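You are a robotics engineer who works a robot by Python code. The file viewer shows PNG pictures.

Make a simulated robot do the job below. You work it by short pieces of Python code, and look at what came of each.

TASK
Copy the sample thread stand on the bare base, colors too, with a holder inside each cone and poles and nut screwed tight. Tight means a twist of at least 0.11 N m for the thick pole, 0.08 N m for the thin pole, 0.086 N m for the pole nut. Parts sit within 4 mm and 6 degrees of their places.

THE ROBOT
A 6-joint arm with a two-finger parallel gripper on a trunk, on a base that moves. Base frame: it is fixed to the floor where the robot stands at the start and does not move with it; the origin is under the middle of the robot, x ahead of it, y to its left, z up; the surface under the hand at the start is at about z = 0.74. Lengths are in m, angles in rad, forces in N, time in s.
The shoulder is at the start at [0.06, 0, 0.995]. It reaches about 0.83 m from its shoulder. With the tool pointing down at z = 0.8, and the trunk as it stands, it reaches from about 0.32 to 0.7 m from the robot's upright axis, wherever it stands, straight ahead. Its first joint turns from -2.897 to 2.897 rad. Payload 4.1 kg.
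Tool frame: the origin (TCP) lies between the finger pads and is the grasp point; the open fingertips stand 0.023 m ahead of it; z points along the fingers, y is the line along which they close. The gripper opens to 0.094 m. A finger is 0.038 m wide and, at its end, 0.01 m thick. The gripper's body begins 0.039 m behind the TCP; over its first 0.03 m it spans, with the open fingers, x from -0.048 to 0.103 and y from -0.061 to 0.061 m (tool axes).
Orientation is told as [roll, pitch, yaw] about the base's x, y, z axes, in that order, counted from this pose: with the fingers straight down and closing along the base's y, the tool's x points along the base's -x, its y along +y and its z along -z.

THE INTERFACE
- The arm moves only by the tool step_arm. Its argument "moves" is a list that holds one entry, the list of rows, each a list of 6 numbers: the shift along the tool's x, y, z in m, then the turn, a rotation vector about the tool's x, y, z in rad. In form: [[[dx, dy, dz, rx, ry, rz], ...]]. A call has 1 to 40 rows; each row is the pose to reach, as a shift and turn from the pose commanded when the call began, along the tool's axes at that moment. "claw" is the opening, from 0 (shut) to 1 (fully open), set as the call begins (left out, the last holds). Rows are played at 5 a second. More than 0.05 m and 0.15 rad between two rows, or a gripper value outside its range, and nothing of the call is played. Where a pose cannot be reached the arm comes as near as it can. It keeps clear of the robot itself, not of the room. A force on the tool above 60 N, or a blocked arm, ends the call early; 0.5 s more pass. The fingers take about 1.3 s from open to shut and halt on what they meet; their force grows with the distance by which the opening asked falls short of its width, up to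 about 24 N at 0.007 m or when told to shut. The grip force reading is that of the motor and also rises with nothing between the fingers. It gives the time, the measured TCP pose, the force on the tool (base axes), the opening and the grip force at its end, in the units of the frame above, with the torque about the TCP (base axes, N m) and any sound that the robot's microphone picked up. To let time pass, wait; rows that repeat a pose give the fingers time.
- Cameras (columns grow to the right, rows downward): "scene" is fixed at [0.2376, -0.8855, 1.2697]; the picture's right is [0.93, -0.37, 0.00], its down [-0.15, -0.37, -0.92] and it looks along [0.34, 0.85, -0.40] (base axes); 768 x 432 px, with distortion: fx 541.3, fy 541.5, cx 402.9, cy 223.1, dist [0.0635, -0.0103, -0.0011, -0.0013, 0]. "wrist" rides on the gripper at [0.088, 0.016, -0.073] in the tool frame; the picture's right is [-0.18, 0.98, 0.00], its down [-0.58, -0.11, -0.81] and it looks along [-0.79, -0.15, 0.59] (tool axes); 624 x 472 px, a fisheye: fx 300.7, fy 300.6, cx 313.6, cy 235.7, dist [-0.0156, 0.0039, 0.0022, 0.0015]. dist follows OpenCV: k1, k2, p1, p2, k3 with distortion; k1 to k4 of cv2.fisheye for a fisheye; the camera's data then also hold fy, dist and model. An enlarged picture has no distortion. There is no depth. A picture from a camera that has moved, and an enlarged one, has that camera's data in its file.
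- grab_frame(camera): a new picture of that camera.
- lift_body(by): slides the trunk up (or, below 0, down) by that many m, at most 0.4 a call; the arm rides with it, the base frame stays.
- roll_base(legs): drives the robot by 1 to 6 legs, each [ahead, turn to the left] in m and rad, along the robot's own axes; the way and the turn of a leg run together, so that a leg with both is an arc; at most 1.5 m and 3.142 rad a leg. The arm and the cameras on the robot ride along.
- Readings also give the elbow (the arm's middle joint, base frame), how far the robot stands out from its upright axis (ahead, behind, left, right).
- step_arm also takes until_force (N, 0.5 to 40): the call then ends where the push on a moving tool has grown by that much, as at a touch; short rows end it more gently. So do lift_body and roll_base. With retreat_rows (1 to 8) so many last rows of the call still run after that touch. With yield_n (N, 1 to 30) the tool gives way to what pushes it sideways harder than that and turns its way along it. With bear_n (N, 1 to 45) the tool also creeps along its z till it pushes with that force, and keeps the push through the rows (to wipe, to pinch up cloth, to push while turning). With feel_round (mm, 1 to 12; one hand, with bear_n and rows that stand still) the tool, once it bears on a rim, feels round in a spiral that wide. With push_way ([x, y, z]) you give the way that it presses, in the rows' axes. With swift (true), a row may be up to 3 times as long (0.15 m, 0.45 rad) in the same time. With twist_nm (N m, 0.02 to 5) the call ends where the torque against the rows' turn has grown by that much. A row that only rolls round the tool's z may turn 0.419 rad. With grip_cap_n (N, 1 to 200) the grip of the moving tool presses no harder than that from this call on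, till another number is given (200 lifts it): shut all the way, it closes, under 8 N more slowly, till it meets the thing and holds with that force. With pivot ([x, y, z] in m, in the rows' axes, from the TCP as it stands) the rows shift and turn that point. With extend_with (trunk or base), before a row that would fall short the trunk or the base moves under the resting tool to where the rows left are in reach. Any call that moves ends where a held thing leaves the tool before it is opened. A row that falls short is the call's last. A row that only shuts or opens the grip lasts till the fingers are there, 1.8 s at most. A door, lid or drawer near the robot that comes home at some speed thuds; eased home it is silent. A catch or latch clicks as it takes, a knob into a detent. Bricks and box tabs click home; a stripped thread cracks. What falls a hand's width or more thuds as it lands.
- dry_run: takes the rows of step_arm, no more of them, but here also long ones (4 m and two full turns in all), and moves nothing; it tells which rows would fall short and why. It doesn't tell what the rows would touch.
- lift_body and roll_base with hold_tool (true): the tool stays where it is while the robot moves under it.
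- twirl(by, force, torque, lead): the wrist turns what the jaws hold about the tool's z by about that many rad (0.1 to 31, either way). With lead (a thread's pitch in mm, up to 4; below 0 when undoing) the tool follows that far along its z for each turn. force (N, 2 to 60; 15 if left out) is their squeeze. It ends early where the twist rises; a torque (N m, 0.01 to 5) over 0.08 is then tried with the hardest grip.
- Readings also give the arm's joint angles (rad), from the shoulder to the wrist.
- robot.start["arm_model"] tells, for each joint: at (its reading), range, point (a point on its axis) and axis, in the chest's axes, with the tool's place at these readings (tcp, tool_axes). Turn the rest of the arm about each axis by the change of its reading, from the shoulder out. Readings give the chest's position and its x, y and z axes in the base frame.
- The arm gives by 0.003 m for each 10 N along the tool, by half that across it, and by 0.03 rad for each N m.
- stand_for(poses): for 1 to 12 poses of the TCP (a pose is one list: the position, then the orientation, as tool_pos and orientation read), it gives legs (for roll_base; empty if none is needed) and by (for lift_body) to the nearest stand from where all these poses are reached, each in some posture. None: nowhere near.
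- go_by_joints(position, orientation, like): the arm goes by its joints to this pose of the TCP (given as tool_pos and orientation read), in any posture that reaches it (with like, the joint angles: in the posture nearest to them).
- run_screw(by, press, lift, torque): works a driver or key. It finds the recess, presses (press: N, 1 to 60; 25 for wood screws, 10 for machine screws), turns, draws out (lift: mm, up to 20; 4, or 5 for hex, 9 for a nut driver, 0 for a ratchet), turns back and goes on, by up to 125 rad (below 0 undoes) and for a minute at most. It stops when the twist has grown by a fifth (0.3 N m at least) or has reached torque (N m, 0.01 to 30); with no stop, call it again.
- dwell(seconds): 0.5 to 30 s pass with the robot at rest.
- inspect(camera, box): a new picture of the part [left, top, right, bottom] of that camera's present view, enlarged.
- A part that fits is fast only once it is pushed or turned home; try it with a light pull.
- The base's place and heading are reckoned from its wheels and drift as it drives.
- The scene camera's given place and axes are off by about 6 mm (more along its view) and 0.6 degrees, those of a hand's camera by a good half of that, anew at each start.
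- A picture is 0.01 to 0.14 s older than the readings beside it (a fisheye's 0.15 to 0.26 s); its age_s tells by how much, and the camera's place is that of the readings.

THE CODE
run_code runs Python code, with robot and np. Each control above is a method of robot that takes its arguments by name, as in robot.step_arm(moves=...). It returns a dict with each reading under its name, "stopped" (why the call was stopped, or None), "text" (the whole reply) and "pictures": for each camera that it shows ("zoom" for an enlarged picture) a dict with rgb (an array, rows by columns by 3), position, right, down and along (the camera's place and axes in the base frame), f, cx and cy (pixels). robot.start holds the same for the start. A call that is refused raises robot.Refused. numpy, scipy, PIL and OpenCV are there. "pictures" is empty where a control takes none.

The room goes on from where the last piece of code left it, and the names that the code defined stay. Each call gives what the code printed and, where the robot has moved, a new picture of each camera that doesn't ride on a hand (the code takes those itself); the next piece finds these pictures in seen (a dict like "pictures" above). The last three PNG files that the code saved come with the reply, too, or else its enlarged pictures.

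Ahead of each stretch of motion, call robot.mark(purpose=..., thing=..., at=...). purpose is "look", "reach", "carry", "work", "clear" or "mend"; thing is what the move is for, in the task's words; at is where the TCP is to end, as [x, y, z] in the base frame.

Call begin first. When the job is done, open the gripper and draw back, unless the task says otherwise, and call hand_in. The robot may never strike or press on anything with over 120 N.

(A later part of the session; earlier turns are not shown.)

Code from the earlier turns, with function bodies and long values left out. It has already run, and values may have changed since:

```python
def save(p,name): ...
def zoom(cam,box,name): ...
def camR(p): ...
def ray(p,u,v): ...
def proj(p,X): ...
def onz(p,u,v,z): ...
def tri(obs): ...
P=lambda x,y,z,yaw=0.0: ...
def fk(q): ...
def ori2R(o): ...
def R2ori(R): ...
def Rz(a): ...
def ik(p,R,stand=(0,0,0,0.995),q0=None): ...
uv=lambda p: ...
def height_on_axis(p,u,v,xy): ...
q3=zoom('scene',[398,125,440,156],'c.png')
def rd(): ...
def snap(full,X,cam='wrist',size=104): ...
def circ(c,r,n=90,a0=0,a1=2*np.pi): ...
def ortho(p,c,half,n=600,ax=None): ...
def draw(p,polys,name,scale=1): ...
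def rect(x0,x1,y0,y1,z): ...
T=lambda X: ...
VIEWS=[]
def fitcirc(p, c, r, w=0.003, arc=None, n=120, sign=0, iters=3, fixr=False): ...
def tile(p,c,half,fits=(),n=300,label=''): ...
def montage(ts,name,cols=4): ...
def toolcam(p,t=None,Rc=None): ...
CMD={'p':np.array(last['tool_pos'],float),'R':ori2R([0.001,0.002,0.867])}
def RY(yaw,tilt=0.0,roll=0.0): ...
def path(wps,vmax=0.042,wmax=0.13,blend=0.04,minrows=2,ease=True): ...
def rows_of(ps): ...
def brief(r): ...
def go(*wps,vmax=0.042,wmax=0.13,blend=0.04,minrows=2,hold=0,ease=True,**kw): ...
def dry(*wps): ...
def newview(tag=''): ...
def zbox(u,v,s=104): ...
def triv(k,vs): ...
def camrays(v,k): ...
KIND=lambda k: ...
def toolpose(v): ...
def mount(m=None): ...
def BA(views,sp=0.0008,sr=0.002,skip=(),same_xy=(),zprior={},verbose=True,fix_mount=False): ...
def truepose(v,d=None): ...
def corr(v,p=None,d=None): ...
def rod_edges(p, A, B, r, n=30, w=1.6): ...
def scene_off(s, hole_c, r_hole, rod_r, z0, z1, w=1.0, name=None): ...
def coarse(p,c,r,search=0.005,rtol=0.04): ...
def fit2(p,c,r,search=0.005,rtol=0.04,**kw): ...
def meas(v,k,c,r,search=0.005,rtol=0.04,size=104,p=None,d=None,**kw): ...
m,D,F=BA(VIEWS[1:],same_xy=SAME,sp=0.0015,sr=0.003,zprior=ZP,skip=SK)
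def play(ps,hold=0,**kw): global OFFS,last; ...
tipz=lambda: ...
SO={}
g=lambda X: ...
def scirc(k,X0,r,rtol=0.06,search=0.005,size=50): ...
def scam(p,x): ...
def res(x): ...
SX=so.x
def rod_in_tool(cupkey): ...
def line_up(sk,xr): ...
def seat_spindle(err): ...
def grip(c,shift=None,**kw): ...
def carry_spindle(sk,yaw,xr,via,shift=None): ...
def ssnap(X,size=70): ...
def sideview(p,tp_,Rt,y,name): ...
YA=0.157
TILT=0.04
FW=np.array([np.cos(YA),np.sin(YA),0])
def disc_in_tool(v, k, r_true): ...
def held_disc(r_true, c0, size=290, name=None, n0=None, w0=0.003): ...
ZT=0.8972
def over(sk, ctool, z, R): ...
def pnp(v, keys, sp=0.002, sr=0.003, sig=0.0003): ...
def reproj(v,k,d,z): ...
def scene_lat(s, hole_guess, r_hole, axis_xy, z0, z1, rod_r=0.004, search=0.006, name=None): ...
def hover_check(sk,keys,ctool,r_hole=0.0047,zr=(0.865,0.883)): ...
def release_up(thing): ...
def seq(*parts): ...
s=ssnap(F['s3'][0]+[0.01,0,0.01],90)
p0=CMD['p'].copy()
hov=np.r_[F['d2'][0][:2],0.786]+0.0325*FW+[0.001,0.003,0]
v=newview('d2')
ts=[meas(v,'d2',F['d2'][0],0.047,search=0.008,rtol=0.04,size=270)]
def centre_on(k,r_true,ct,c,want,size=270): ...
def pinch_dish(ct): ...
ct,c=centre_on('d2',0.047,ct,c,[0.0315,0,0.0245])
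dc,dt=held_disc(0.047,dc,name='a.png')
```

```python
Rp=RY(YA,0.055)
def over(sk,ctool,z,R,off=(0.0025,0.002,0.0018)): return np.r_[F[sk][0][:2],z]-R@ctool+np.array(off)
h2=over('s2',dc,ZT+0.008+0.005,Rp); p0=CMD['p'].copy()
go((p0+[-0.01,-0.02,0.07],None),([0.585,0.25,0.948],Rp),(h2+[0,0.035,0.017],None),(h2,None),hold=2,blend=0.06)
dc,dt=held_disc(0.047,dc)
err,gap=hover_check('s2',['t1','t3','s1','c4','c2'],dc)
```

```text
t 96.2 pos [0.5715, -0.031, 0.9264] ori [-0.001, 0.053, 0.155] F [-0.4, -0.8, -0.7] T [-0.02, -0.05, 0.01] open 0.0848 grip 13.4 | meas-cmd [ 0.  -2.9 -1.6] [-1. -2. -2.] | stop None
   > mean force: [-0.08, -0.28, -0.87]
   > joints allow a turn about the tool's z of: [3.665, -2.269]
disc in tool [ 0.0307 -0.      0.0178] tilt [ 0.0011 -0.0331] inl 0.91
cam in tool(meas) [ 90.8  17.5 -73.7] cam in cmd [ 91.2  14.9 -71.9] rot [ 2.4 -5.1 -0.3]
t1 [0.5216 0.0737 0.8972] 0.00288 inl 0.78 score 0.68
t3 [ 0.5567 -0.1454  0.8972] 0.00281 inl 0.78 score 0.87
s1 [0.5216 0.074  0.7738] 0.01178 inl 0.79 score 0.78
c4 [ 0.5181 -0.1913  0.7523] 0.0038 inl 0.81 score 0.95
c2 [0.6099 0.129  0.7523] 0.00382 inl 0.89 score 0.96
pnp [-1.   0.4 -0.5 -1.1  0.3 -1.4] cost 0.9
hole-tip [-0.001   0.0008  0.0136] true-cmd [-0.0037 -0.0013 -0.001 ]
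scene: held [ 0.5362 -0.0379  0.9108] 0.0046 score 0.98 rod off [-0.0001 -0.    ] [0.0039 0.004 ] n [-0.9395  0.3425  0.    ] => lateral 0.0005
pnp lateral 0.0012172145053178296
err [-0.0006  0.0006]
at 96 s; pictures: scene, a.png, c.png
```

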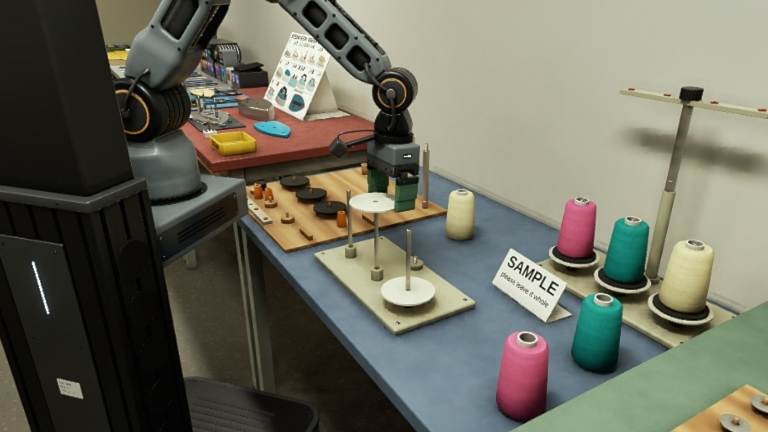

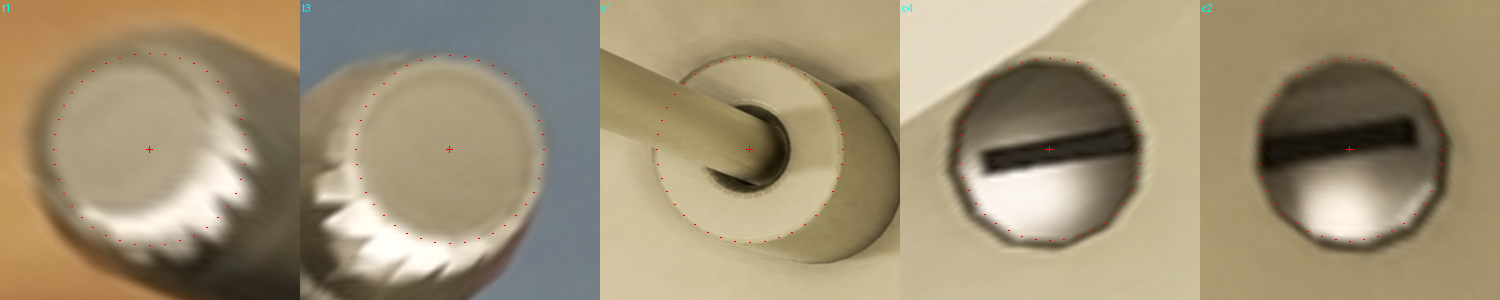

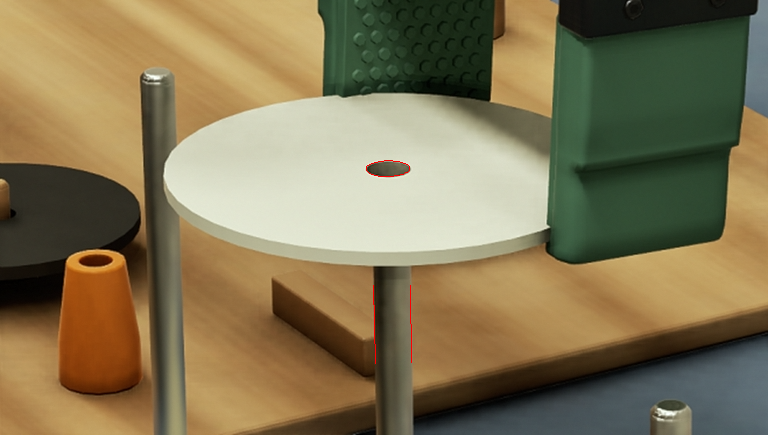

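```python
def thread_down(err,gap,r_true,dc,total=0.103):
    p0=CMD['p']-np.r_[err,0]
    r=go((p0+[0,0,-0.003],None),(p0+[0,0,-gap-0.010],None),vmax=0.004,blend=0.001,ease=False,until_force=2.0)
    assert r['stopped'] is None
    c2,t2=held_disc(r_true,dc,name='a.png'); assert np.linalg.norm(c2-dc)<0.0012
    r=go((p0+[0,0,-gap-total],None),vmax=0.005,ease=False,until_force=3.0,hold=1)
    assert r['stopped'] is None
thread_down(err,gap,0.047,dc)
release_up('dish')
s=ssnap([0.775,0.305,0.85],260); save(s,'b.png')
s2=ssnap([0.775,0.305,0.755],60); save(s2,'c.png')
```

```text
t 97.7 pos [0.57, -0.0304, 0.9046] ori [0.0, 0.051, 0.155] F [0.5, 0.0, -0.4] T [0.01, 0.01, -0.01] open 0.0848 grip 13.3 | meas-cmd [-2.  -1.7  0.2] [ 1. -4. -2.] | stop None
   > joints allow a turn about the tool's z of: [3.665, -2.269]
disc in tool [ 0.0307 -0.      0.0178] tilt [ 0.0007 -0.0335] inl 0.92
t 101.9 pos [0.5699, -0.0319, 0.8113] ori [0.0, 0.051, 0.155] F [0.1, -0.2, -0.6] T [0.0, -0.01, 0.04] open 0.0848 grip 12.7 | meas-cmd [-2.1 -3.2 -0.1] [ 1. -4. -2.] | stop None
   > joints allow a turn about the tool's z of: [3.665, -2.269]
t 102.7 pos [0.5698, -0.032, 0.8114] ori [0.0, 0.051, 0.155] F [0.4, 0.5, 0.4] T [-0.01, 0.01, -0.03] open 0.0939 grip 0.2 | meas-cmd [-2.2 -3.3  0. ] [ 1. -4. -2.] | stop None
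   > mean force: [-0.16, -0.11, -0.25]
   > joints allow a turn about the tool's z of: [3.665, -2.269]
at 103 s; pictures: scene, a.png, b.png, c.png
```

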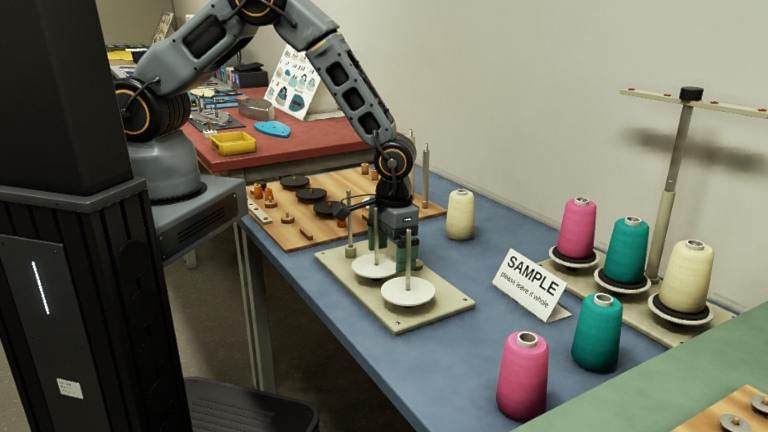

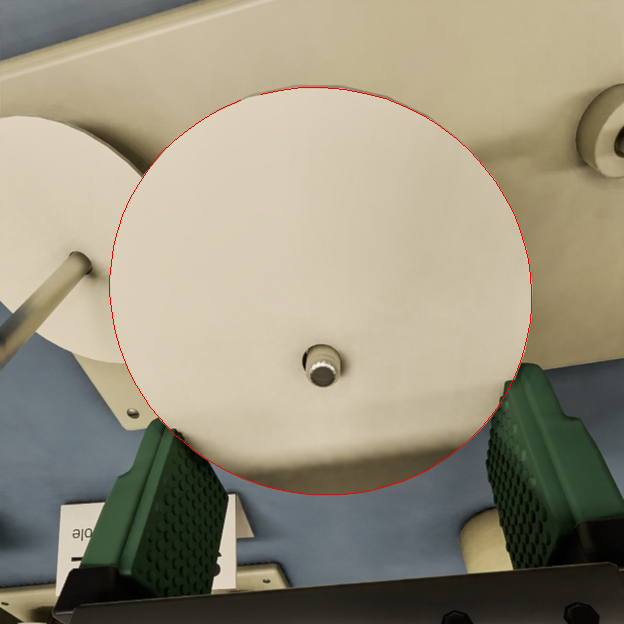

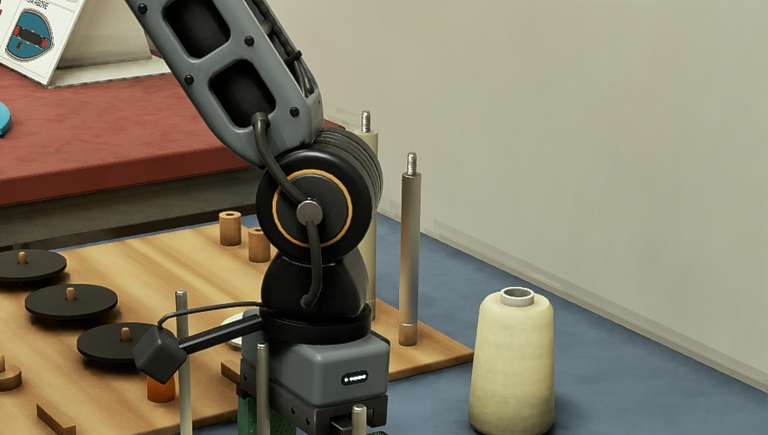

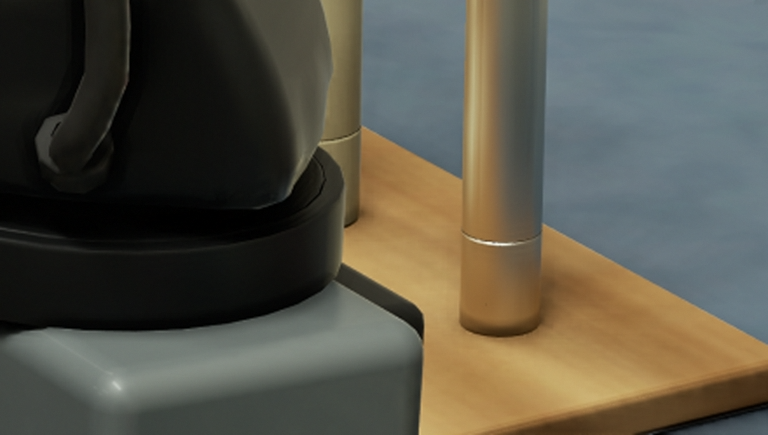

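```python
pw=corr(VIEWS[1],VIEWS[1]['z']['poles'])
PK,e1=tri([(pw,445,443),(scam(q3,SX),270,59)]); PN,e2=tri([(pw,160,359),(scam(q3,SX),489,256)]); print('thick tip',PK,e1,'thin tip',PN,e2)
F['d3']=(onz(scam(SO['d3'][0],SX),*SO['d3'][1],0.7565),0.047); print(F['d3'], np.linalg.norm((PK-F['d3'][0])[:2]))
Y3=1.83; R3=RY(Y3,TILT); F3=np.array([np.cos(Y3),np.sin(Y3),0])
hov=np.r_[F['d3'][0][:2],0.788]+0.0325*F3+[0.0,0.002,0]
p0=CMD['p'].copy()
go((p0+0.006*FW+[0,0,0.03],None),(p0+0.008*FW+[0,0,0.11],None))
robot.mark(purpose='reach',thing='dish',at=(hov-[0,0,0.014]).tolist())
wps=[(p0+[0.01,0.02,0.14],RY(0.25,TILT)),([0.60,0.27,0.95],R3),(hov+[-0.03,-0.005,0.07],None),(hov,None)]
dry(*wps)
go(*wps,hold=2,blend=0.05)
v=newview('d3'); save(v['full'],'b.png')
ts=[meas(v,'d3',F['d3'][0],0.047,search=0.008,rtol=0.04,size=270)]
ct,c=disc_in_tool(v,'d3',0.047); print(ct,c); montage(ts,'a.png',cols=1)
```

```text
thick tip [0.771  0.3392 0.936 ] [0.0002, 0.0002] thin tip [0.782  0.27   0.9159] [0.0, 0.0]
(array([0.68  , 0.3263, 0.7565]), 0.047) 0.09189838062506837
t 104.1 pos [0.5784, -0.0277, 0.9221] ori [0.0, 0.051, 0.155] F [0.5, 0.0, -0.1] T [0.02, -0.01, 0.01] open 0.0939 grip 0.1 | meas-cmd [-1.6 -0.2  0.7] [ 1. -4. -2.] | stop None
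   > joints allow a turn about the tool's z of: [3.665, -2.269]
every row is in reach
t 108.7 pos [0.6716, 0.3561, 0.7867] ori [-0.003, 0.043, 1.828] F [0.9, -0.3, 0.3] T [0.0, -0.01, -0.03] open 0.0939 grip 0.1 | meas-cmd [-0.1 -3.6 -1.3] [-2. -4. -2.] | stop None
   > mean force: [0.03, 0.15, -0.17]
   > joints allow a turn about the tool's z of: [4.363, -1.396]
cam in tool(meas) [ 84.7  17.1 -73.3] cam in cmd [ 87.8  18.5 -72. ] rot [-1.  -4.5 -0.4]
d3 [0.6794 0.3292 0.7565] 0.04711 inl 0.97 score 0.99
[ 0.0303 -0.0013  0.0315] [0.6794 0.329  0.7568]
at 109 s; pictures: scene, b.png, a.png
```

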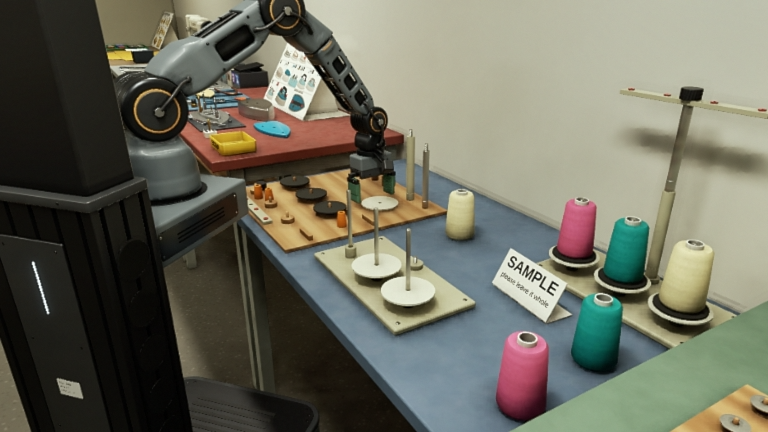

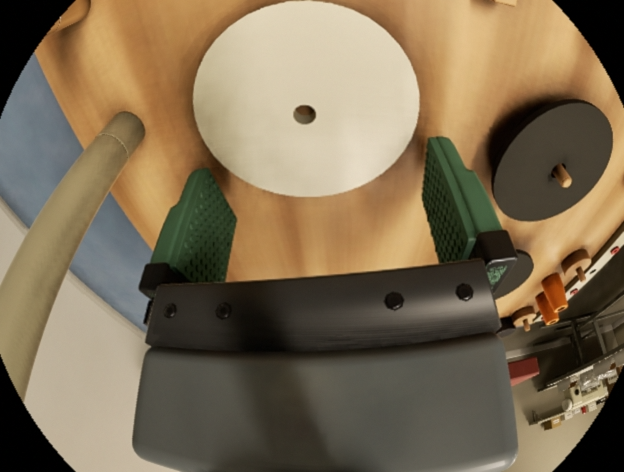

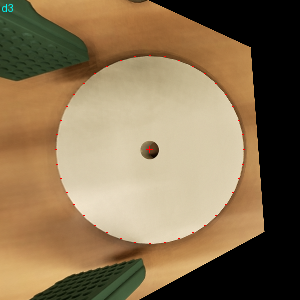

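```python
cf=corr(v); cp3=onz(cf,556,168,0.762)
t=meas(v,'p3',cp3,0.0415,search=0.012,rtol=0.06,size=150); save(v['z']['p3'],'c.png')
sp3=ssnap(v['m']['p3']['c'],60); f=fit2(sp3,v['m']['p3']['c'],0.0415,search=0.02,rtol=0.06); print(f['c'],f['r'],f['score'])
P3,e=tri([(v['m']['p3']['cam'],*proj(v['m']['p3']['cam'],v['m']['p3']['c'])[0]),(sp3,*proj(sp3,f['c'])[0])]); print('pad top',P3,e)
ct,c=centre_on('d3',0.047,ct,c,[0.0315,0,0.0245])
dc,dt=pinch_dish(ct)
```

```text
p3 [0.5443 0.3315 0.762 ] 0.04187 inl 0.66 score 0.98
[0.55   0.3329 0.762 ] 0.04111230455449255 0.9254483
pad top [0.5486 0.3293 0.7644] [0.0009, 0.0009]
t 109.5 pos [0.6711, 0.3595, 0.7817] ori [-0.003, 0.043, 1.828] F [-0.1, -0.3, -0.2] T [-0.01, 0.02, -0.02] open 0.0939 grip 0.1 | meas-cmd [-1.6 -1.4  0.7] [-2. -4. -2.] | stop None
   > mean force: [-0.49, 0.11, -0.42]
   > joints allow a turn about the tool's z of: [4.363, -1.396]
cam in tool(meas) [ 87.3  16.8 -71.1] cam in cmd [ 88.   19.2 -72. ] rot [-0.4 -2.7 -0.8]
d3 [0.6784 0.3278 0.7568] 0.04682 inl 0.99 score 0.98
[0.0321 0.0003 0.0248] [0.6784 0.3281 0.7564]
t 111.2 pos [0.6722, 0.3587, 0.7731] ori [-0.002, 0.043, 1.828] F [-0.1, -0.2, 0.0] T [0.01, -0.01, 0.01] open 0.0939 grip 0.1 | meas-cmd [-0.3 -1.6 -0.1] [-2. -3. -2.] | stop stopped in row 5: the force on the tool changed by as much as was asked; the commanded pose now lies on the row's line, as far along as the tool got
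   > joints allow a turn about the tool's z of: [4.363, -1.396]
   > stopped in row 5: the force on the tool changed by as much as was asked; the commanded pose now lies on the row's line, as far along as the tool got
down 0.007739916355322896
t 113.3 pos [0.6722, 0.3587, 0.7731] ori [-0.002, 0.043, 1.828] F [0.0, -0.3, -0.1] T [0.0, 0.0, 0.0] open 0.0844 grip 13.4 | meas-cmd [-0.3 -1.6 -0.4] [-2. -3. -2.] | stop None
   > mean force: [0.08, -0.02, 0.21]
   > joints allow a turn about the tool's z of: [4.363, -1.396]
disc in tool [ 0.032  -0.0001  0.0181] tilt [-0.0002 -0.0407] inl 0.95
at 113 s; pictures: scene, c.png, a.png, b.png
```

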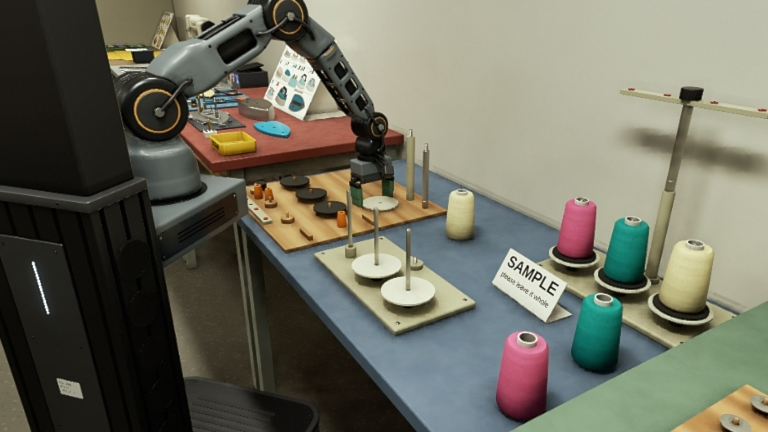

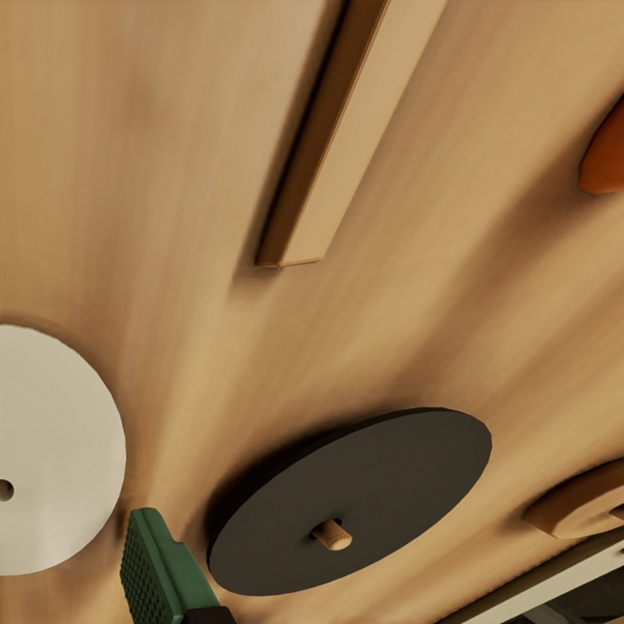

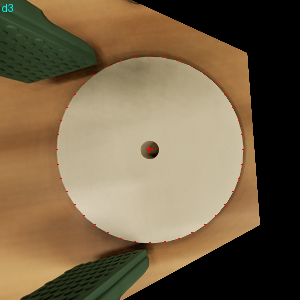

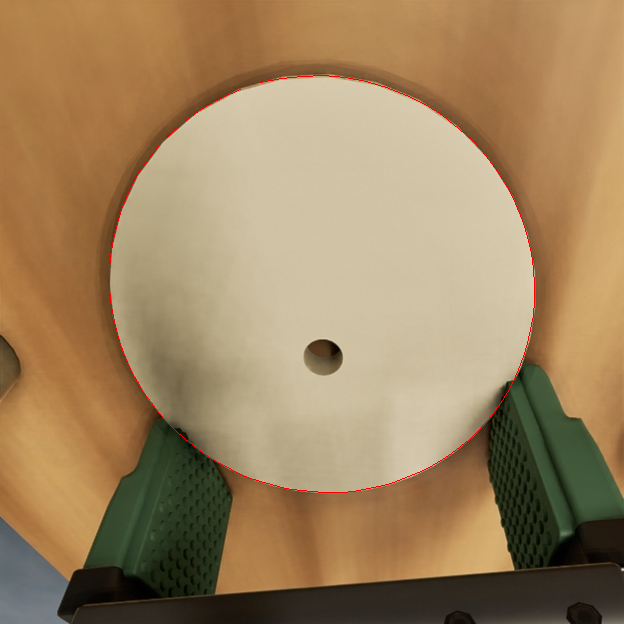

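```python
robot.mark(purpose='carry',thing='dish',at=(F['s1'][0]+0.033*FW+[0,0,0.04]).tolist())
go((CMD['p']+[0,0,0.025],None),vmax=0.012)
dc,dt=held_disc(0.047,dc); assert abs(dt[1]+0.04)<0.03
Rp=RY(YA,0.05)
h1=over('s1',dc,ZT+0.008+0.005,Rp); p0=CMD['p'].copy()
go((p0+[-0.035,-0.015,0.06],RY(1.7,TILT)),([0.575,0.20,0.948],RY(0.45,0.05)),(h1+[0,0.03,0.017],Rp),(h1,None),hold=2,blend=0.05)
dc,dt=held_disc(0.047,dc)
err,gap=hover_check('s1',['t2','t3','c4','c1','c2'],dc)
```

```text
t 114.8 pos [0.6725, 0.3588, 0.7986] ori [-0.004, 0.04, 1.83] F [-0.1, 0.3, -0.9] T [0.04, 0.03, -0.03] open 0.0843 grip 13.1 | meas-cmd [-0.  -1.5  0.1] [ 1. -4.  0.] | stop None
   > joints allow a turn about the tool's z of: [4.363, -1.396]
disc in tool [ 0.0321 -0.0001  0.0181] tilt [-0.     -0.0415] inl 0.93
t 118.8 pos [0.5538, 0.0788, 0.9276] ori [0.001, 0.047, 0.155] F [-1.2, -0.1, 0.0] T [0.0, 0.0, -0.03] open 0.0843 grip 13.0 | meas-cmd [-1.8 -2.5 -0.9] [ 1. -3. -2.] | stop None
   > mean force: [0.33, 0.15, -0.88]
   > joints allow a turn about the tool's z of: [3.491, -2.443]
disc in tool [ 0.0319 -0.0001  0.0181] tilt [-0.0006 -0.0374] inl 0.96
cam in tool(meas) [ 87.7  19.  -74.3] cam in cmd [ 89.9  16.9 -73.1] rot [ 0.6 -0.9 -2. ]
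t2 [ 0.5387 -0.0346  0.8972] 0.00279 inl 0.72 score 0.79
t3 [ 0.5554 -0.1444  0.8972] 0.00283 inl 0.68 score 0.85
c4 [ 0.5163 -0.1901  0.7523] 0.00343 inl 0.55 score 0.4
c2 [0.6095 0.1294 0.7523] 0.00367 inl 0.53 score 0.15
pnp [-0.6 -0.7 -0.4  0.1  0.   0.5] cost 0.4
hole-tip [0.0001 0.0015 0.0147] true-cmd [-0.0025 -0.0006 -0.0001]
scene: held [0.5202 0.0731 0.9119] 0.0046 score 0.97 rod off [-0.0001  0.    ] [0.004  0.0039] n [-0.9563  0.2922  0.    ] => lateral 0.0001
pnp lateral 0.0003281388354760435
err [0.0003 0.0015]
at 119 s; pictures: scene, a.png, c.png
```

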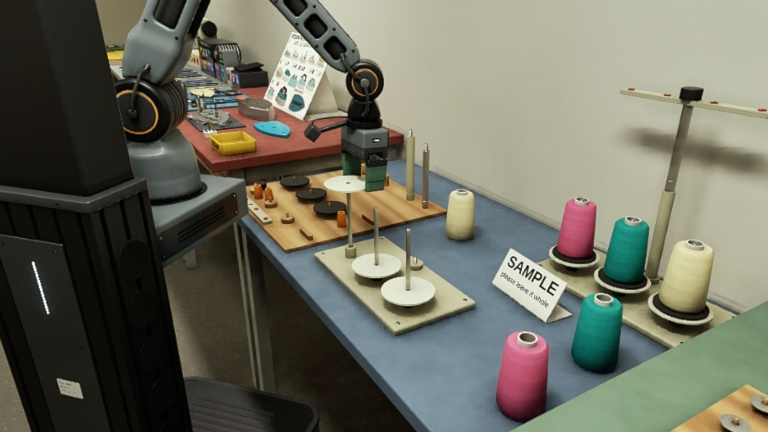

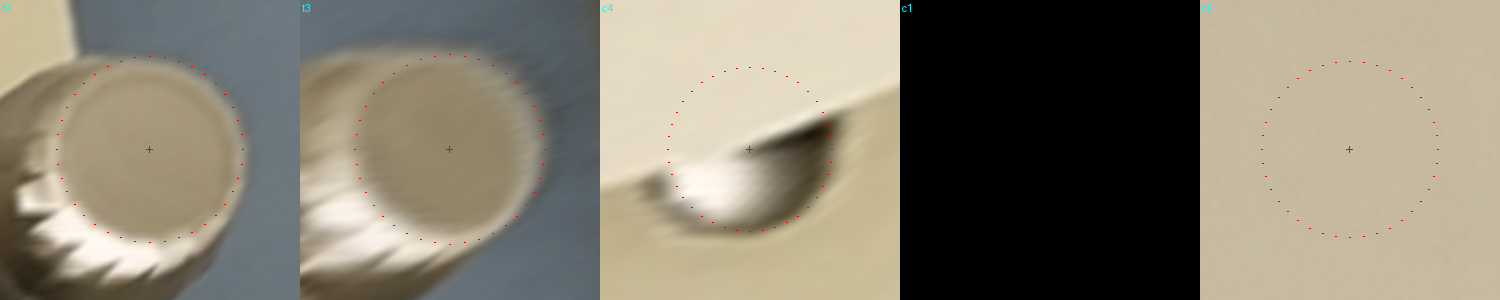

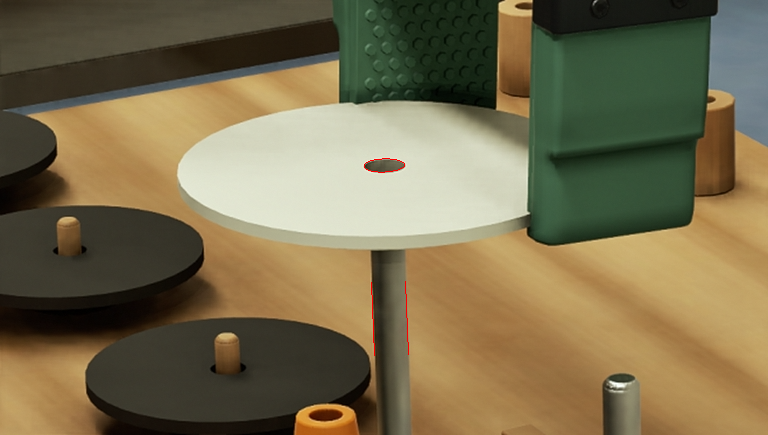

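```python
thread_down(err,gap,0.047,dc)
release_up('dish')
TP=0.055; Rq=RY(YA,TP)
F['p3']=(np.array([0.5486,0.3293,0.764]),0.041)
def reach_pad(k,via):
    p0=CMD['p'].copy(); hov=np.r_[F[k][0][:2],0.796]+0.031*FW+[0.001,0.001,0]
    go((p0+0.006*FW+[0,0,0.03],None),(p0+0.008*FW+[0,0,0.11],None))
    robot.mark(purpose='reach',thing='pad',at=(hov-[0,0,0.015]).tolist())
    go(*([(p0+[0.01,0.04,0.13],None)]+via+[(hov+[0,-0.035,0.06],Rq),(hov,None)]),hold=2,blend=0.06)
    v=newview(k); save(v['full'],'b.png')
    ts=[meas(v,k,F[k][0],0.041,search=0.008,rtol=0.04,size=260)]
    ts.append(meas(v,'h'+k,v['m'][k]['c'],0.0055,search=0.002,rtol=0.15))
    ct,c=disc_in_tool(v,k,0.041); print(ct,c); montage(ts,'a.png',cols=2); return ct,c
ct,c=reach_pad('p3',[])
```

```text
t 120.7 pos [0.5543, 0.0778, 0.9037] ori [0.001, 0.047, 0.155] F [1.0, -0.4, -0.1] T [-0.01, -0.02, -0.02] open 0.0843 grip 13.6 | meas-cmd [-1.  -2.  -0.1] [ 1. -3. -2.] | stop None
   > joints allow a turn about the tool's z of: [3.491, -2.443]
disc in tool [ 0.0319 -0.0001  0.0181] tilt [-0.0007 -0.0386] inl 0.95
t 124.9 pos [0.5543, 0.0782, 0.8105] ori [0.001, 0.047, 0.155] F [-0.7, 0.2, -1.1] T [0.0, -0.01, 0.0] open 0.0843 grip 13.3 | meas-cmd [-1.  -1.6 -0.3] [ 1. -3. -2.] | stop None
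   > joints allow a turn about the tool's z of: [3.491, -2.443]
t 125.7 pos [0.5543, 0.0782, 0.8104] ori [0.001, 0.047, 0.155] F [0.1, -0.1, 0.1] T [-0.02, 0.02, 0.02] open 0.0938 grip 0.0 | meas-cmd [-1.  -1.6 -0.4] [ 1. -3. -2.] | stop None
   > mean force: [0.08, -0.16, 0.04]
   > joints allow a turn about the tool's z of: [3.491, -2.443]
t 127.2 pos [0.5613, 0.0787, 0.9208] ori [0.001, 0.047, 0.155] F [0.1, 0.1, 0.3] T [-0.02, 0.02, 0.01] open 0.0938 grip 0.0 | meas-cmd [-1.9 -2.4 -0. ] [ 1. -3. -2.] | stop None
   > joints allow a turn about the tool's z of: [3.491, -2.443]
t 129.7 pos [0.58, 0.3335, 0.7961] ori [-0.001, 0.05, 0.156] F [-0.7, -0.3, -0.1] T [0.0, 0.02, 0.0] open 0.0938 grip 0.0 | meas-cmd [-0.2 -1.6  0.1] [-0. -5. -1.] | stop None
   > mean force: [0.29, 0.19, 0.01]
   > joints allow a turn about the tool's z of: [2.793, -3.142]
cam in tool(meas) [ 88.4  18.1 -72.6] cam in cmd [ 89.3  16.7 -72.2] rot [-1.7 -4.2 -1.6]
p3 [0.5495 0.3288 0.764 ] 0.04116 inl 0.83 score 0.97
hp3 [0.5497 0.3288 0.764 ] 0.00519 inl 0.83 score 0.58
[ 0.0288 -0.0015  0.0327] [0.5493 0.3288 0.7644]
at 130 s; pictures: scene, b.png, a.png
```

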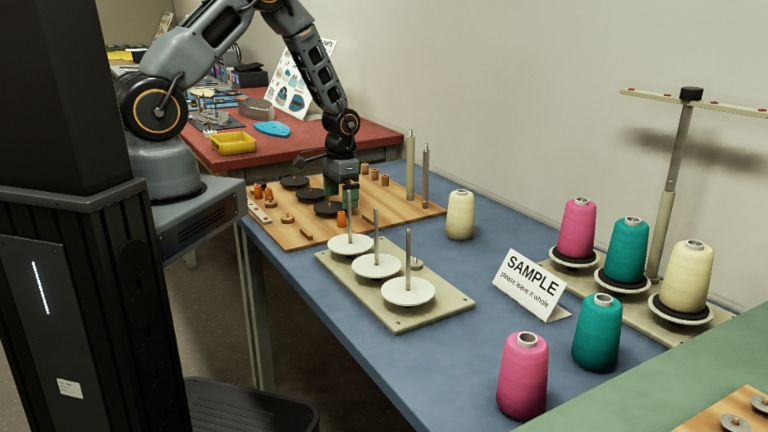

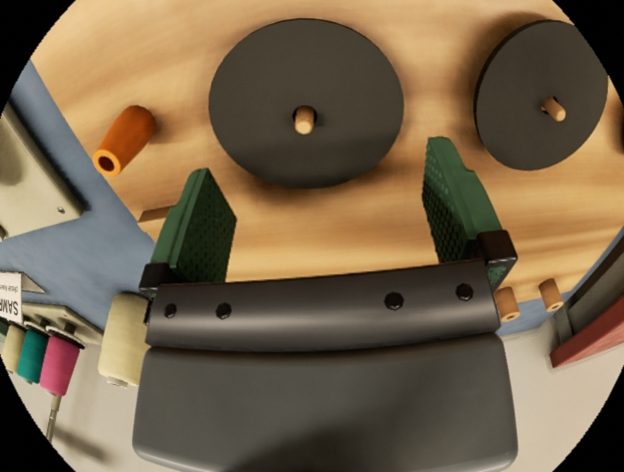

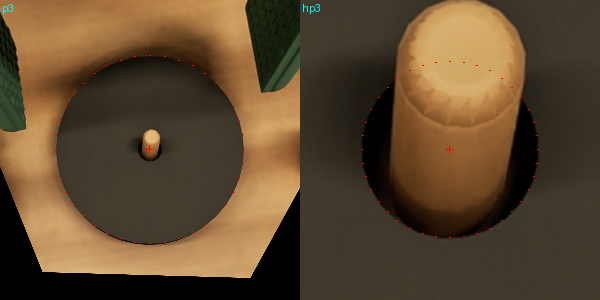

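```python
v=VIEWS[-1]; cf=corr(v)
t1=meas(v,'o3',onz(cf,106,163,0.788),0.007,search=0.004,rtol=0.15); t2=meas(v,'p2',onz(cf,546,102,0.764),0.041,search=0.01,size=160)
F['p2']=(v['m']['p2']['c'].copy(),0.041); montage([t1,t2],'c.png',cols=2)
def pinch_pad(ct,sk):
    go((CMD['p']+CMD['R']@(ct-np.array([0.030,0,0.0155])),None),vmax=0.012,hold=1)
    r=grip(0.0,grip_cap_n=14); assert 0.068<r['opening']<0.083
    dc,dt=held_disc(0.041,[0.030,0,0.0155],size=270,n0=[0,-TP])
    robot.mark(purpose='carry',thing='pad',at=(F[sk][0]+0.031*FW+[0,0,0.04]).tolist())
    go((CMD['p']+[0,0,0.028],None),vmax=0.012)
    return held_disc(0.041,dc,size=270,n0=dt,name='a.png')
dc,dt=pinch_pad(ct,'s3')
```

```text
o3 [0.5491 0.2436 0.788 ] 0.00755 inl 0.84 score 0.92
p2 [0.5316 0.443  0.764 ] 0.04113 inl 0.85 score 0.99
t 130.8 pos [0.5807, 0.3297, 0.7791] ori [-0.002, 0.051, 0.156] F [0.4, 0.0, 0.1] T [0.0, 0.02, 0.03] open 0.0938 grip 0.1 | meas-cmd [ 0.  -4.   0.4] [-1. -4. -1.] | stop None
   > joints allow a turn about the tool's z of: [2.793, -3.142]
t 132.2 pos [0.5808, 0.3297, 0.7789] ori [-0.002, 0.051, 0.156] F [0.2, -0.2, -0.4] T [0.02, 0.0, 0.01] open 0.0729 grip 13.5 | meas-cmd [ 0.1 -4.   0.2] [-1. -4. -1.] | stop None
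   > mean force: [0.03, 0.03, -0.1]
   > joints allow a turn about the tool's z of: [2.793, -3.142]
disc in tool [ 0.0309 -0.      0.0152] tilt [ 0.0091 -0.0607] inl 0.79
t 133.6 pos [0.5795, 0.3314, 0.8074] ori [-0.002, 0.051, 0.156] F [-1.0, -0.1, -0.2] T [-0.01, 0.0, 0.01] open 0.0728 grip 13.6 | meas-cmd [-1.2 -2.3  0.7] [-1. -4. -1.] | stop None
   > joints allow a turn about the tool's z of: [2.793, -3.142]
disc in tool [ 0.0309 -0.      0.0152] tilt [ 0.005  -0.0598] inl 0.78
at 134 s; pictures: scene, c.png, a.png
```

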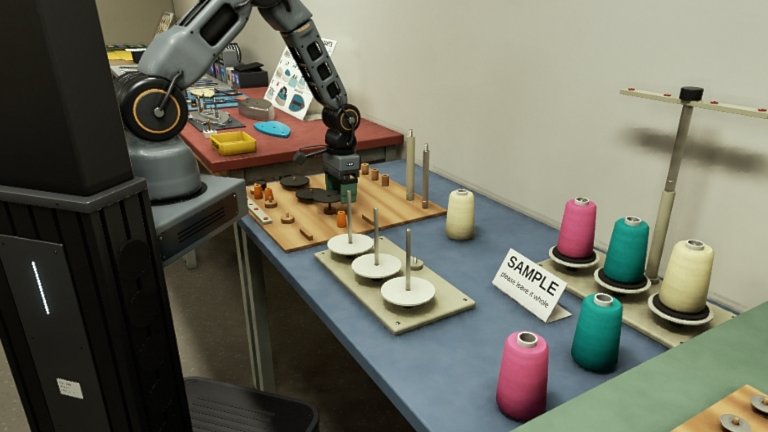

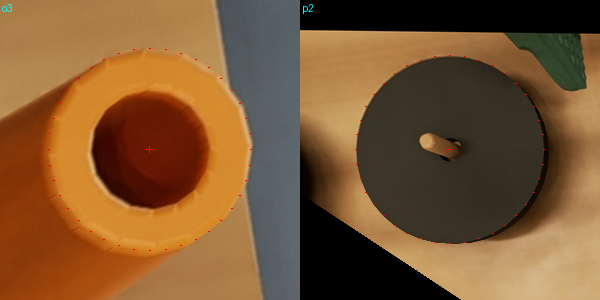

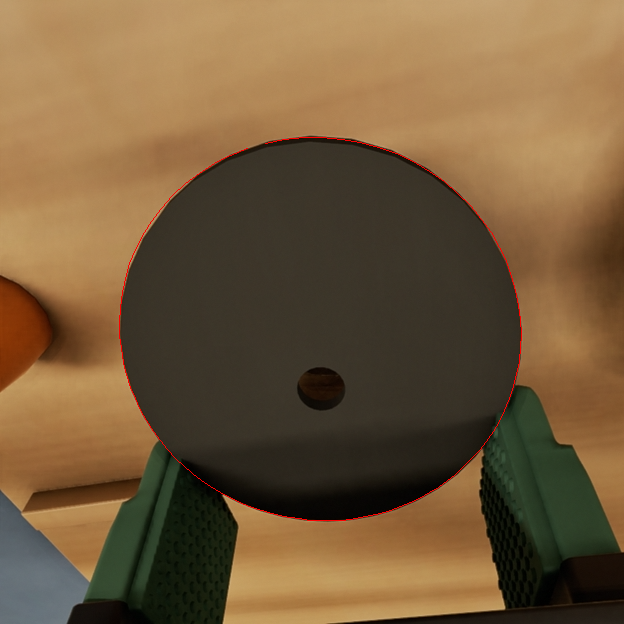

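```python
def carry_pad(sk,keys,via):
    global dc,dt
    h=over(sk,dc,ZT+0.004+0.006,Rq); p0=CMD['p'].copy()
    go(*([(p0+[0,-0.02,0.06],None)]+via+[(h+[-0.005,0.035,0.02],None),(h,None)]),hold=2,blend=0.05)
    dc,dt=held_disc(0.041,dc,size=270,n0=dt)
    return hover_check(sk,keys,dc,r_hole=0.0052)
err,gap=carry_pad('s3',['t2','t1','c4','c2','boss'],[([0.565,0.19,0.945],None)])
```

```text
t 137.1 pos [0.5868, -0.139, 0.9222] ori [-0.002, 0.051, 0.156] F [-0.4, 1.1, 0.9] T [-0.03, 0.0, 0.02] open 0.0728 grip 13.6 | meas-cmd [-1.8 -1.9 -0.3] [-1. -4. -1.] | stop None
   > mean force: [0.21, -0.28, -0.05]
   > joints allow a turn about the tool's z of: [3.84, -2.094]
disc in tool [ 0.0308 -0.      0.0151] tilt [ 0.0061 -0.0582] inl 0.79
cam in tool(meas) [ 89.1  16.9 -72.8] cam in cmd [ 91.5  15.6 -72. ] rot [-1.1 -3.6 -0. ]
t2 [ 0.5379 -0.0343  0.8972] 0.00318 inl 0.68 score 0.63
c4 [ 0.5171 -0.1904  0.7523] 0.00397 inl 0.89 score 0.94
c2 [0.6081 0.1286 0.7523] 0.00382 inl 0.5 score 0.84
boss [ 0.6244 -0.0206  0.7612] 0.01585 inl 0.84 score 0.86
pnp [-0.4 -1.  -0.1  2.2 -0.2 -1.7] cost 1.7
hole-tip [-0.0008 -0.0003  0.0111] true-cmd [-0.0034 -0.0024 -0.0006]
scene: held [ 0.5537 -0.1455  0.9083] 0.0051 score 0.93 rod off [0.0002 0.0002] [0.004 0.004] n [-0.9151  0.4033  0.    ] => lateral 0.0003
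pnp lateral 0.000647416237554144
err [-0.0006 -0.0004]
at 137 s; pictures: scene, a.png, c.png
```

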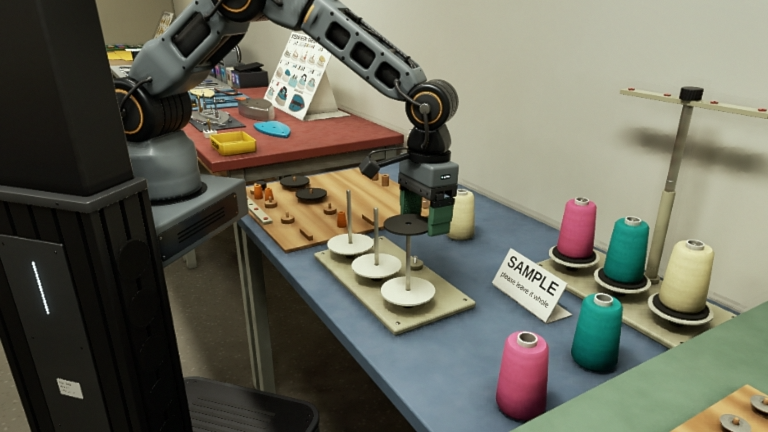

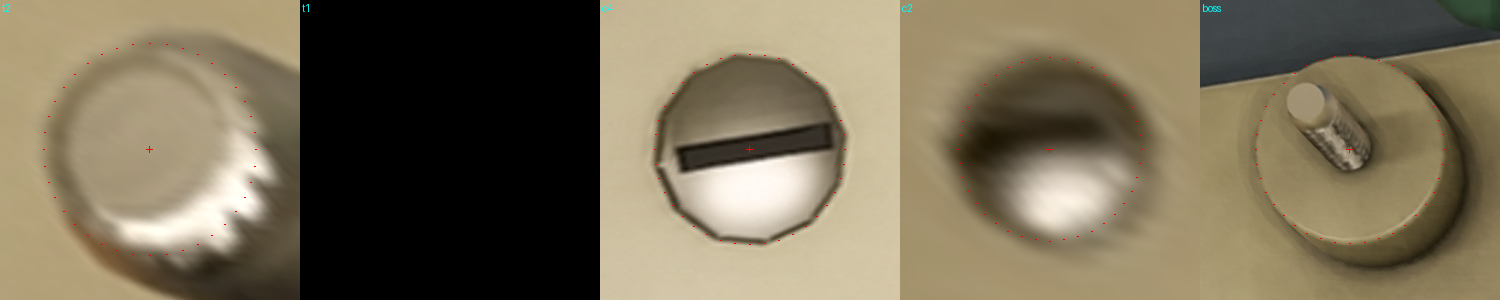

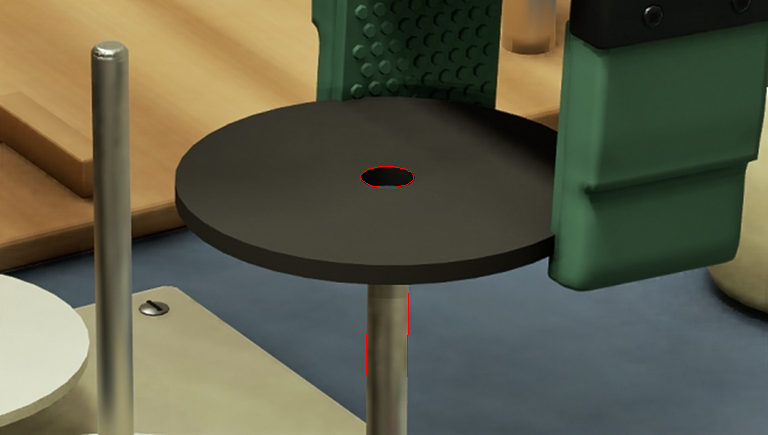

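```python
def thread_down(err,gap,r_true,dc,total=0.103,n0=None):
    p0=CMD['p']-np.r_[err,0]
    r=go((p0+[0,0,-0.003],None),(p0+[0,0,-gap-0.010],None),vmax=0.004,blend=0.001,ease=False,until_force=2.0)
    assert r['stopped'] is None
    c2,t2=held_disc(r_true,dc,n0=n0); assert np.linalg.norm(c2-dc)<0.0012
    r=go((p0+[0,0,-gap-total],None),vmax=0.005,ease=False,until_force=3.0,hold=1)
    assert r['stopped'] is None
thread_down(err,gap,0.041,dc,total=0.1005,n0=dt)
release_up('pad')
s=ssnap(F['s3'][0]+[0.01,0,0.01],90); save(s,'c.png')
ct,c=reach_pad('p2',[([0.575,0.16,0.94],None)])
```

```text
t 138.7 pos [0.5868, -0.1381, 0.9023] ori [-0.001, 0.05, 0.154] F [0.2, 0.2, 0.3] T [-0.01, 0.0, 0.02] open 0.0728 grip 13.6 | meas-cmd [-2.4 -1.3  0.9] [-0. -5. -3.] | stop None
   > joints allow a turn about the tool's z of: [3.84, -2.094]
disc in tool [ 0.0308 -0.      0.0152] tilt [ 0.0076 -0.0586] inl 0.77
t 142.9 pos [0.5871, -0.1382, 0.8106] ori [-0.002, 0.054, 0.154] F [0.3, -0.2, 0.3] T [0.01, 0.01, 0.0] open 0.0728 grip 13.4 | meas-cmd [-2.1 -1.4 -0.3] [-2. -1. -3.] | stop None
   > joints allow a turn about the tool's z of: [3.84, -2.094]
t 143.9 pos [0.5871, -0.1383, 0.8107] ori [-0.002, 0.054, 0.154] F [0.5, -0.1, -0.2] T [0.0, 0.0, 0.02] open 0.0938 grip 0.0 | meas-cmd [-2.1 -1.5 -0.2] [-2. -1. -3.] | stop None
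   > mean force: [0.0, 0.02, -0.11]
   > joints allow a turn about the tool's z of: [3.84, -2.094]
t 145.4 pos [0.5952, -0.1383, 0.9207] ori [-0.001, 0.051, 0.155] F [0.6, 0.4, -0.5] T [0.02, -0.01, -0.02] open 0.0938 grip 0.0 | meas-cmd [-1.9 -2.8 -0.2] [-0. -4. -2.] | stop None
   > joints allow a turn about the tool's z of: [3.84, -2.094]
t 149.5 pos [0.5631, 0.4476, 0.7962] ori [-0.001, 0.051, 0.156] F [0.4, -0.6, 0.2] T [-0.01, 0.01, -0.02] open 0.0938 grip 0.1 | meas-cmd [-0.1 -1.3  0.2] [-0. -4. -1.] | stop None
   > mean force: [-0.08, -0.1, -0.19]
   > joints allow a turn about the tool's z of: [2.618, -3.316]
cam in tool(meas) [ 89.7  17.8 -73.6] cam in cmd [ 90.3  16.7 -73.4] rot [-0.1 -4.4 -2.2]
p2 [0.5296 0.4425 0.764 ] 0.04151 inl 0.87 score 0.97
hp2 [0.5298 0.4425 0.764 ] 0.00524 inl 0.82 score 0.61
[ 0.0312 -0.0011  0.0332] [0.5289 0.4426 0.7654]
at 150 s; pictures: scene, c.png, b.png, a.png
```

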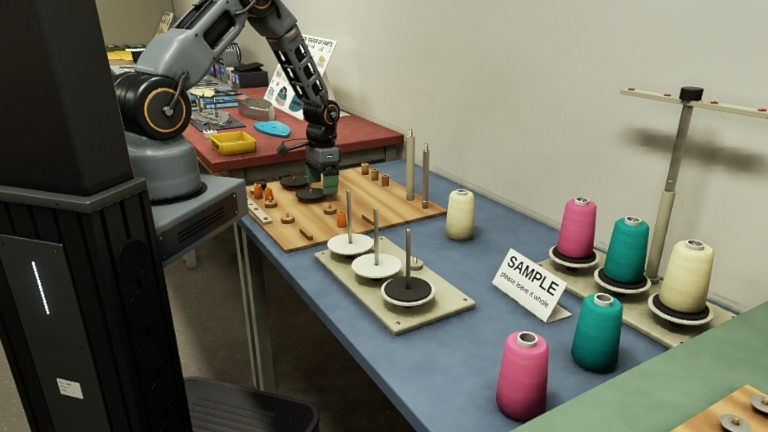

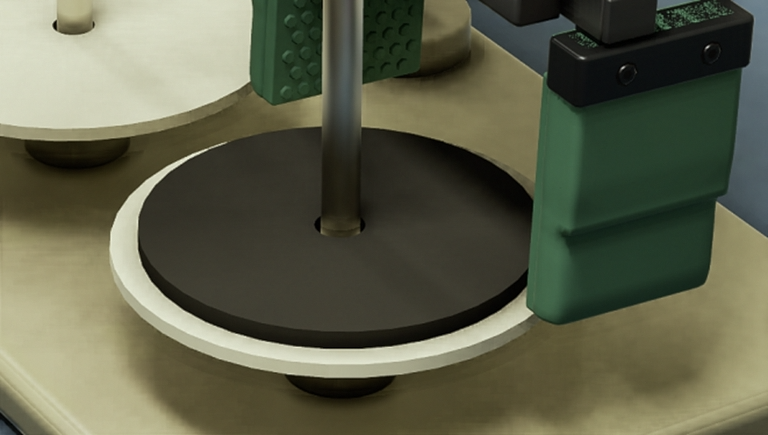

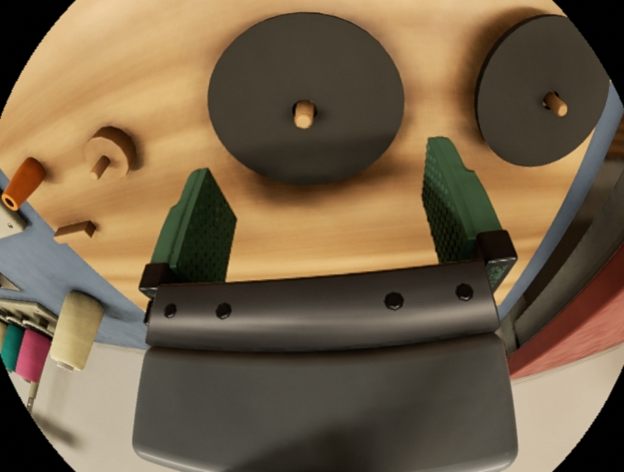

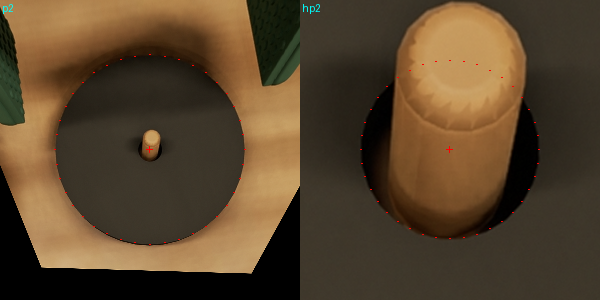

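```python
v=VIEWS[-1]; cf=corr(v)
t2=meas(v,'p1',onz(cf,548,100,0.764),0.041,search=0.01,size=160); F['p1']=(v['m']['p1']['c'].copy(),0.041)
dc,dt=pinch_pad(ct,'s2')
err,gap=carry_pad('s2',['t1','t3','c4','c2'],[([0.555,0.21,0.945],None)])
```

```text
p1 [0.5115 0.5578 0.764 ] 0.04159 inl 0.84 score 0.98
t 150.7 pos [0.5612, 0.446, 0.7799] ori [-0.001, 0.051, 0.156] F [0.2, -0.4, 0.0] T [-0.01, 0.01, 0.0] open 0.0938 grip 0.0 | meas-cmd [-0.  -1.5  1.5] [-0. -4. -1.] | stop None
   > joints allow a turn about the tool's z of: [2.618, -3.316]
t 152.6 pos [0.5611, 0.446, 0.7798] ori [-0.001, 0.051, 0.156] F [1.0, 0.2, 0.7] T [-0.01, 0.01, 0.0] open 0.0731 grip 13.4 | meas-cmd [-0.1 -1.5  1.4] [-0. -4. -1.] | stop None
   > mean force: [-0.06, -0.19, -0.12]
   > joints allow a turn about the tool's z of: [2.618, -3.316]
disc in tool [0.0302 0.     0.0154] tilt [ 0.0021 -0.0612] inl 0.78
t 154.0 pos [0.5601, 0.4443, 0.8058] ori [-0.001, 0.051, 0.156] F [-0.3, 0.8, 0.1] T [0.0, -0.02, 0.01] open 0.0731 grip 14.0 | meas-cmd [-1.1 -3.2 -0.6] [-0. -4. -1.] | stop None
   > joints allow a turn about the tool's z of: [2.618, -3.316]
disc in tool [0.0301 0.     0.0154] tilt [ 0.0004 -0.0586] inl 0.8
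t 157.5 pos [0.5685, -0.0308, 0.9227] ori [-0.001, 0.051, 0.156] F [-1.0, 0.1, -0.3] T [-0.02, -0.01, 0.04] open 0.0731 grip 13.9 | meas-cmd [-2.2 -2.6 -0. ] [-0. -4. -1.] | stop None
   > mean force: [0.52, -0.53, -0.58]
   > joints allow a turn about the tool's z of: [3.665, -2.269]
disc in tool [ 0.0301 -0.      0.0154] tilt [ 0.0002 -0.0597] inl 0.8
cam in tool(meas) [ 87.7  18.5 -72.7] cam in cmd [ 90.5  16.5 -72.2] rot [-1.3 -5.  -3.1]
t1 [0.5215 0.0741 0.8972] 0.00292 inl 0.78 score 0.69
t3 [ 0.5563 -0.1444  0.8972] 0.00283 inl 0.78 score 0.86
c4 [ 0.5175 -0.1905  0.7523] 0.004 inl 0.73 score 0.95
c2 [0.6097 0.1291 0.7523] 0.00381 inl 0.84 score 0.95
pnp [-0.9 -0.2 -0.1 -0.7 -0.3  0.3] cost 0.7
hole-tip [-0.0005  0.0012  0.0114] true-cmd [-0.0031 -0.0008 -0.0003]
scene: held [ 0.5372 -0.0363  0.9086] 0.0051 score 0.95 rod off [0.0001 0.    ] [0.0039 0.004 ] n [-0.9395  0.3425  0.    ] => lateral -0.0
pnp lateral 0.0008956968694028746
err [0.0001 0.001 ]
at 158 s; pictures: scene, a.png, c.png
```

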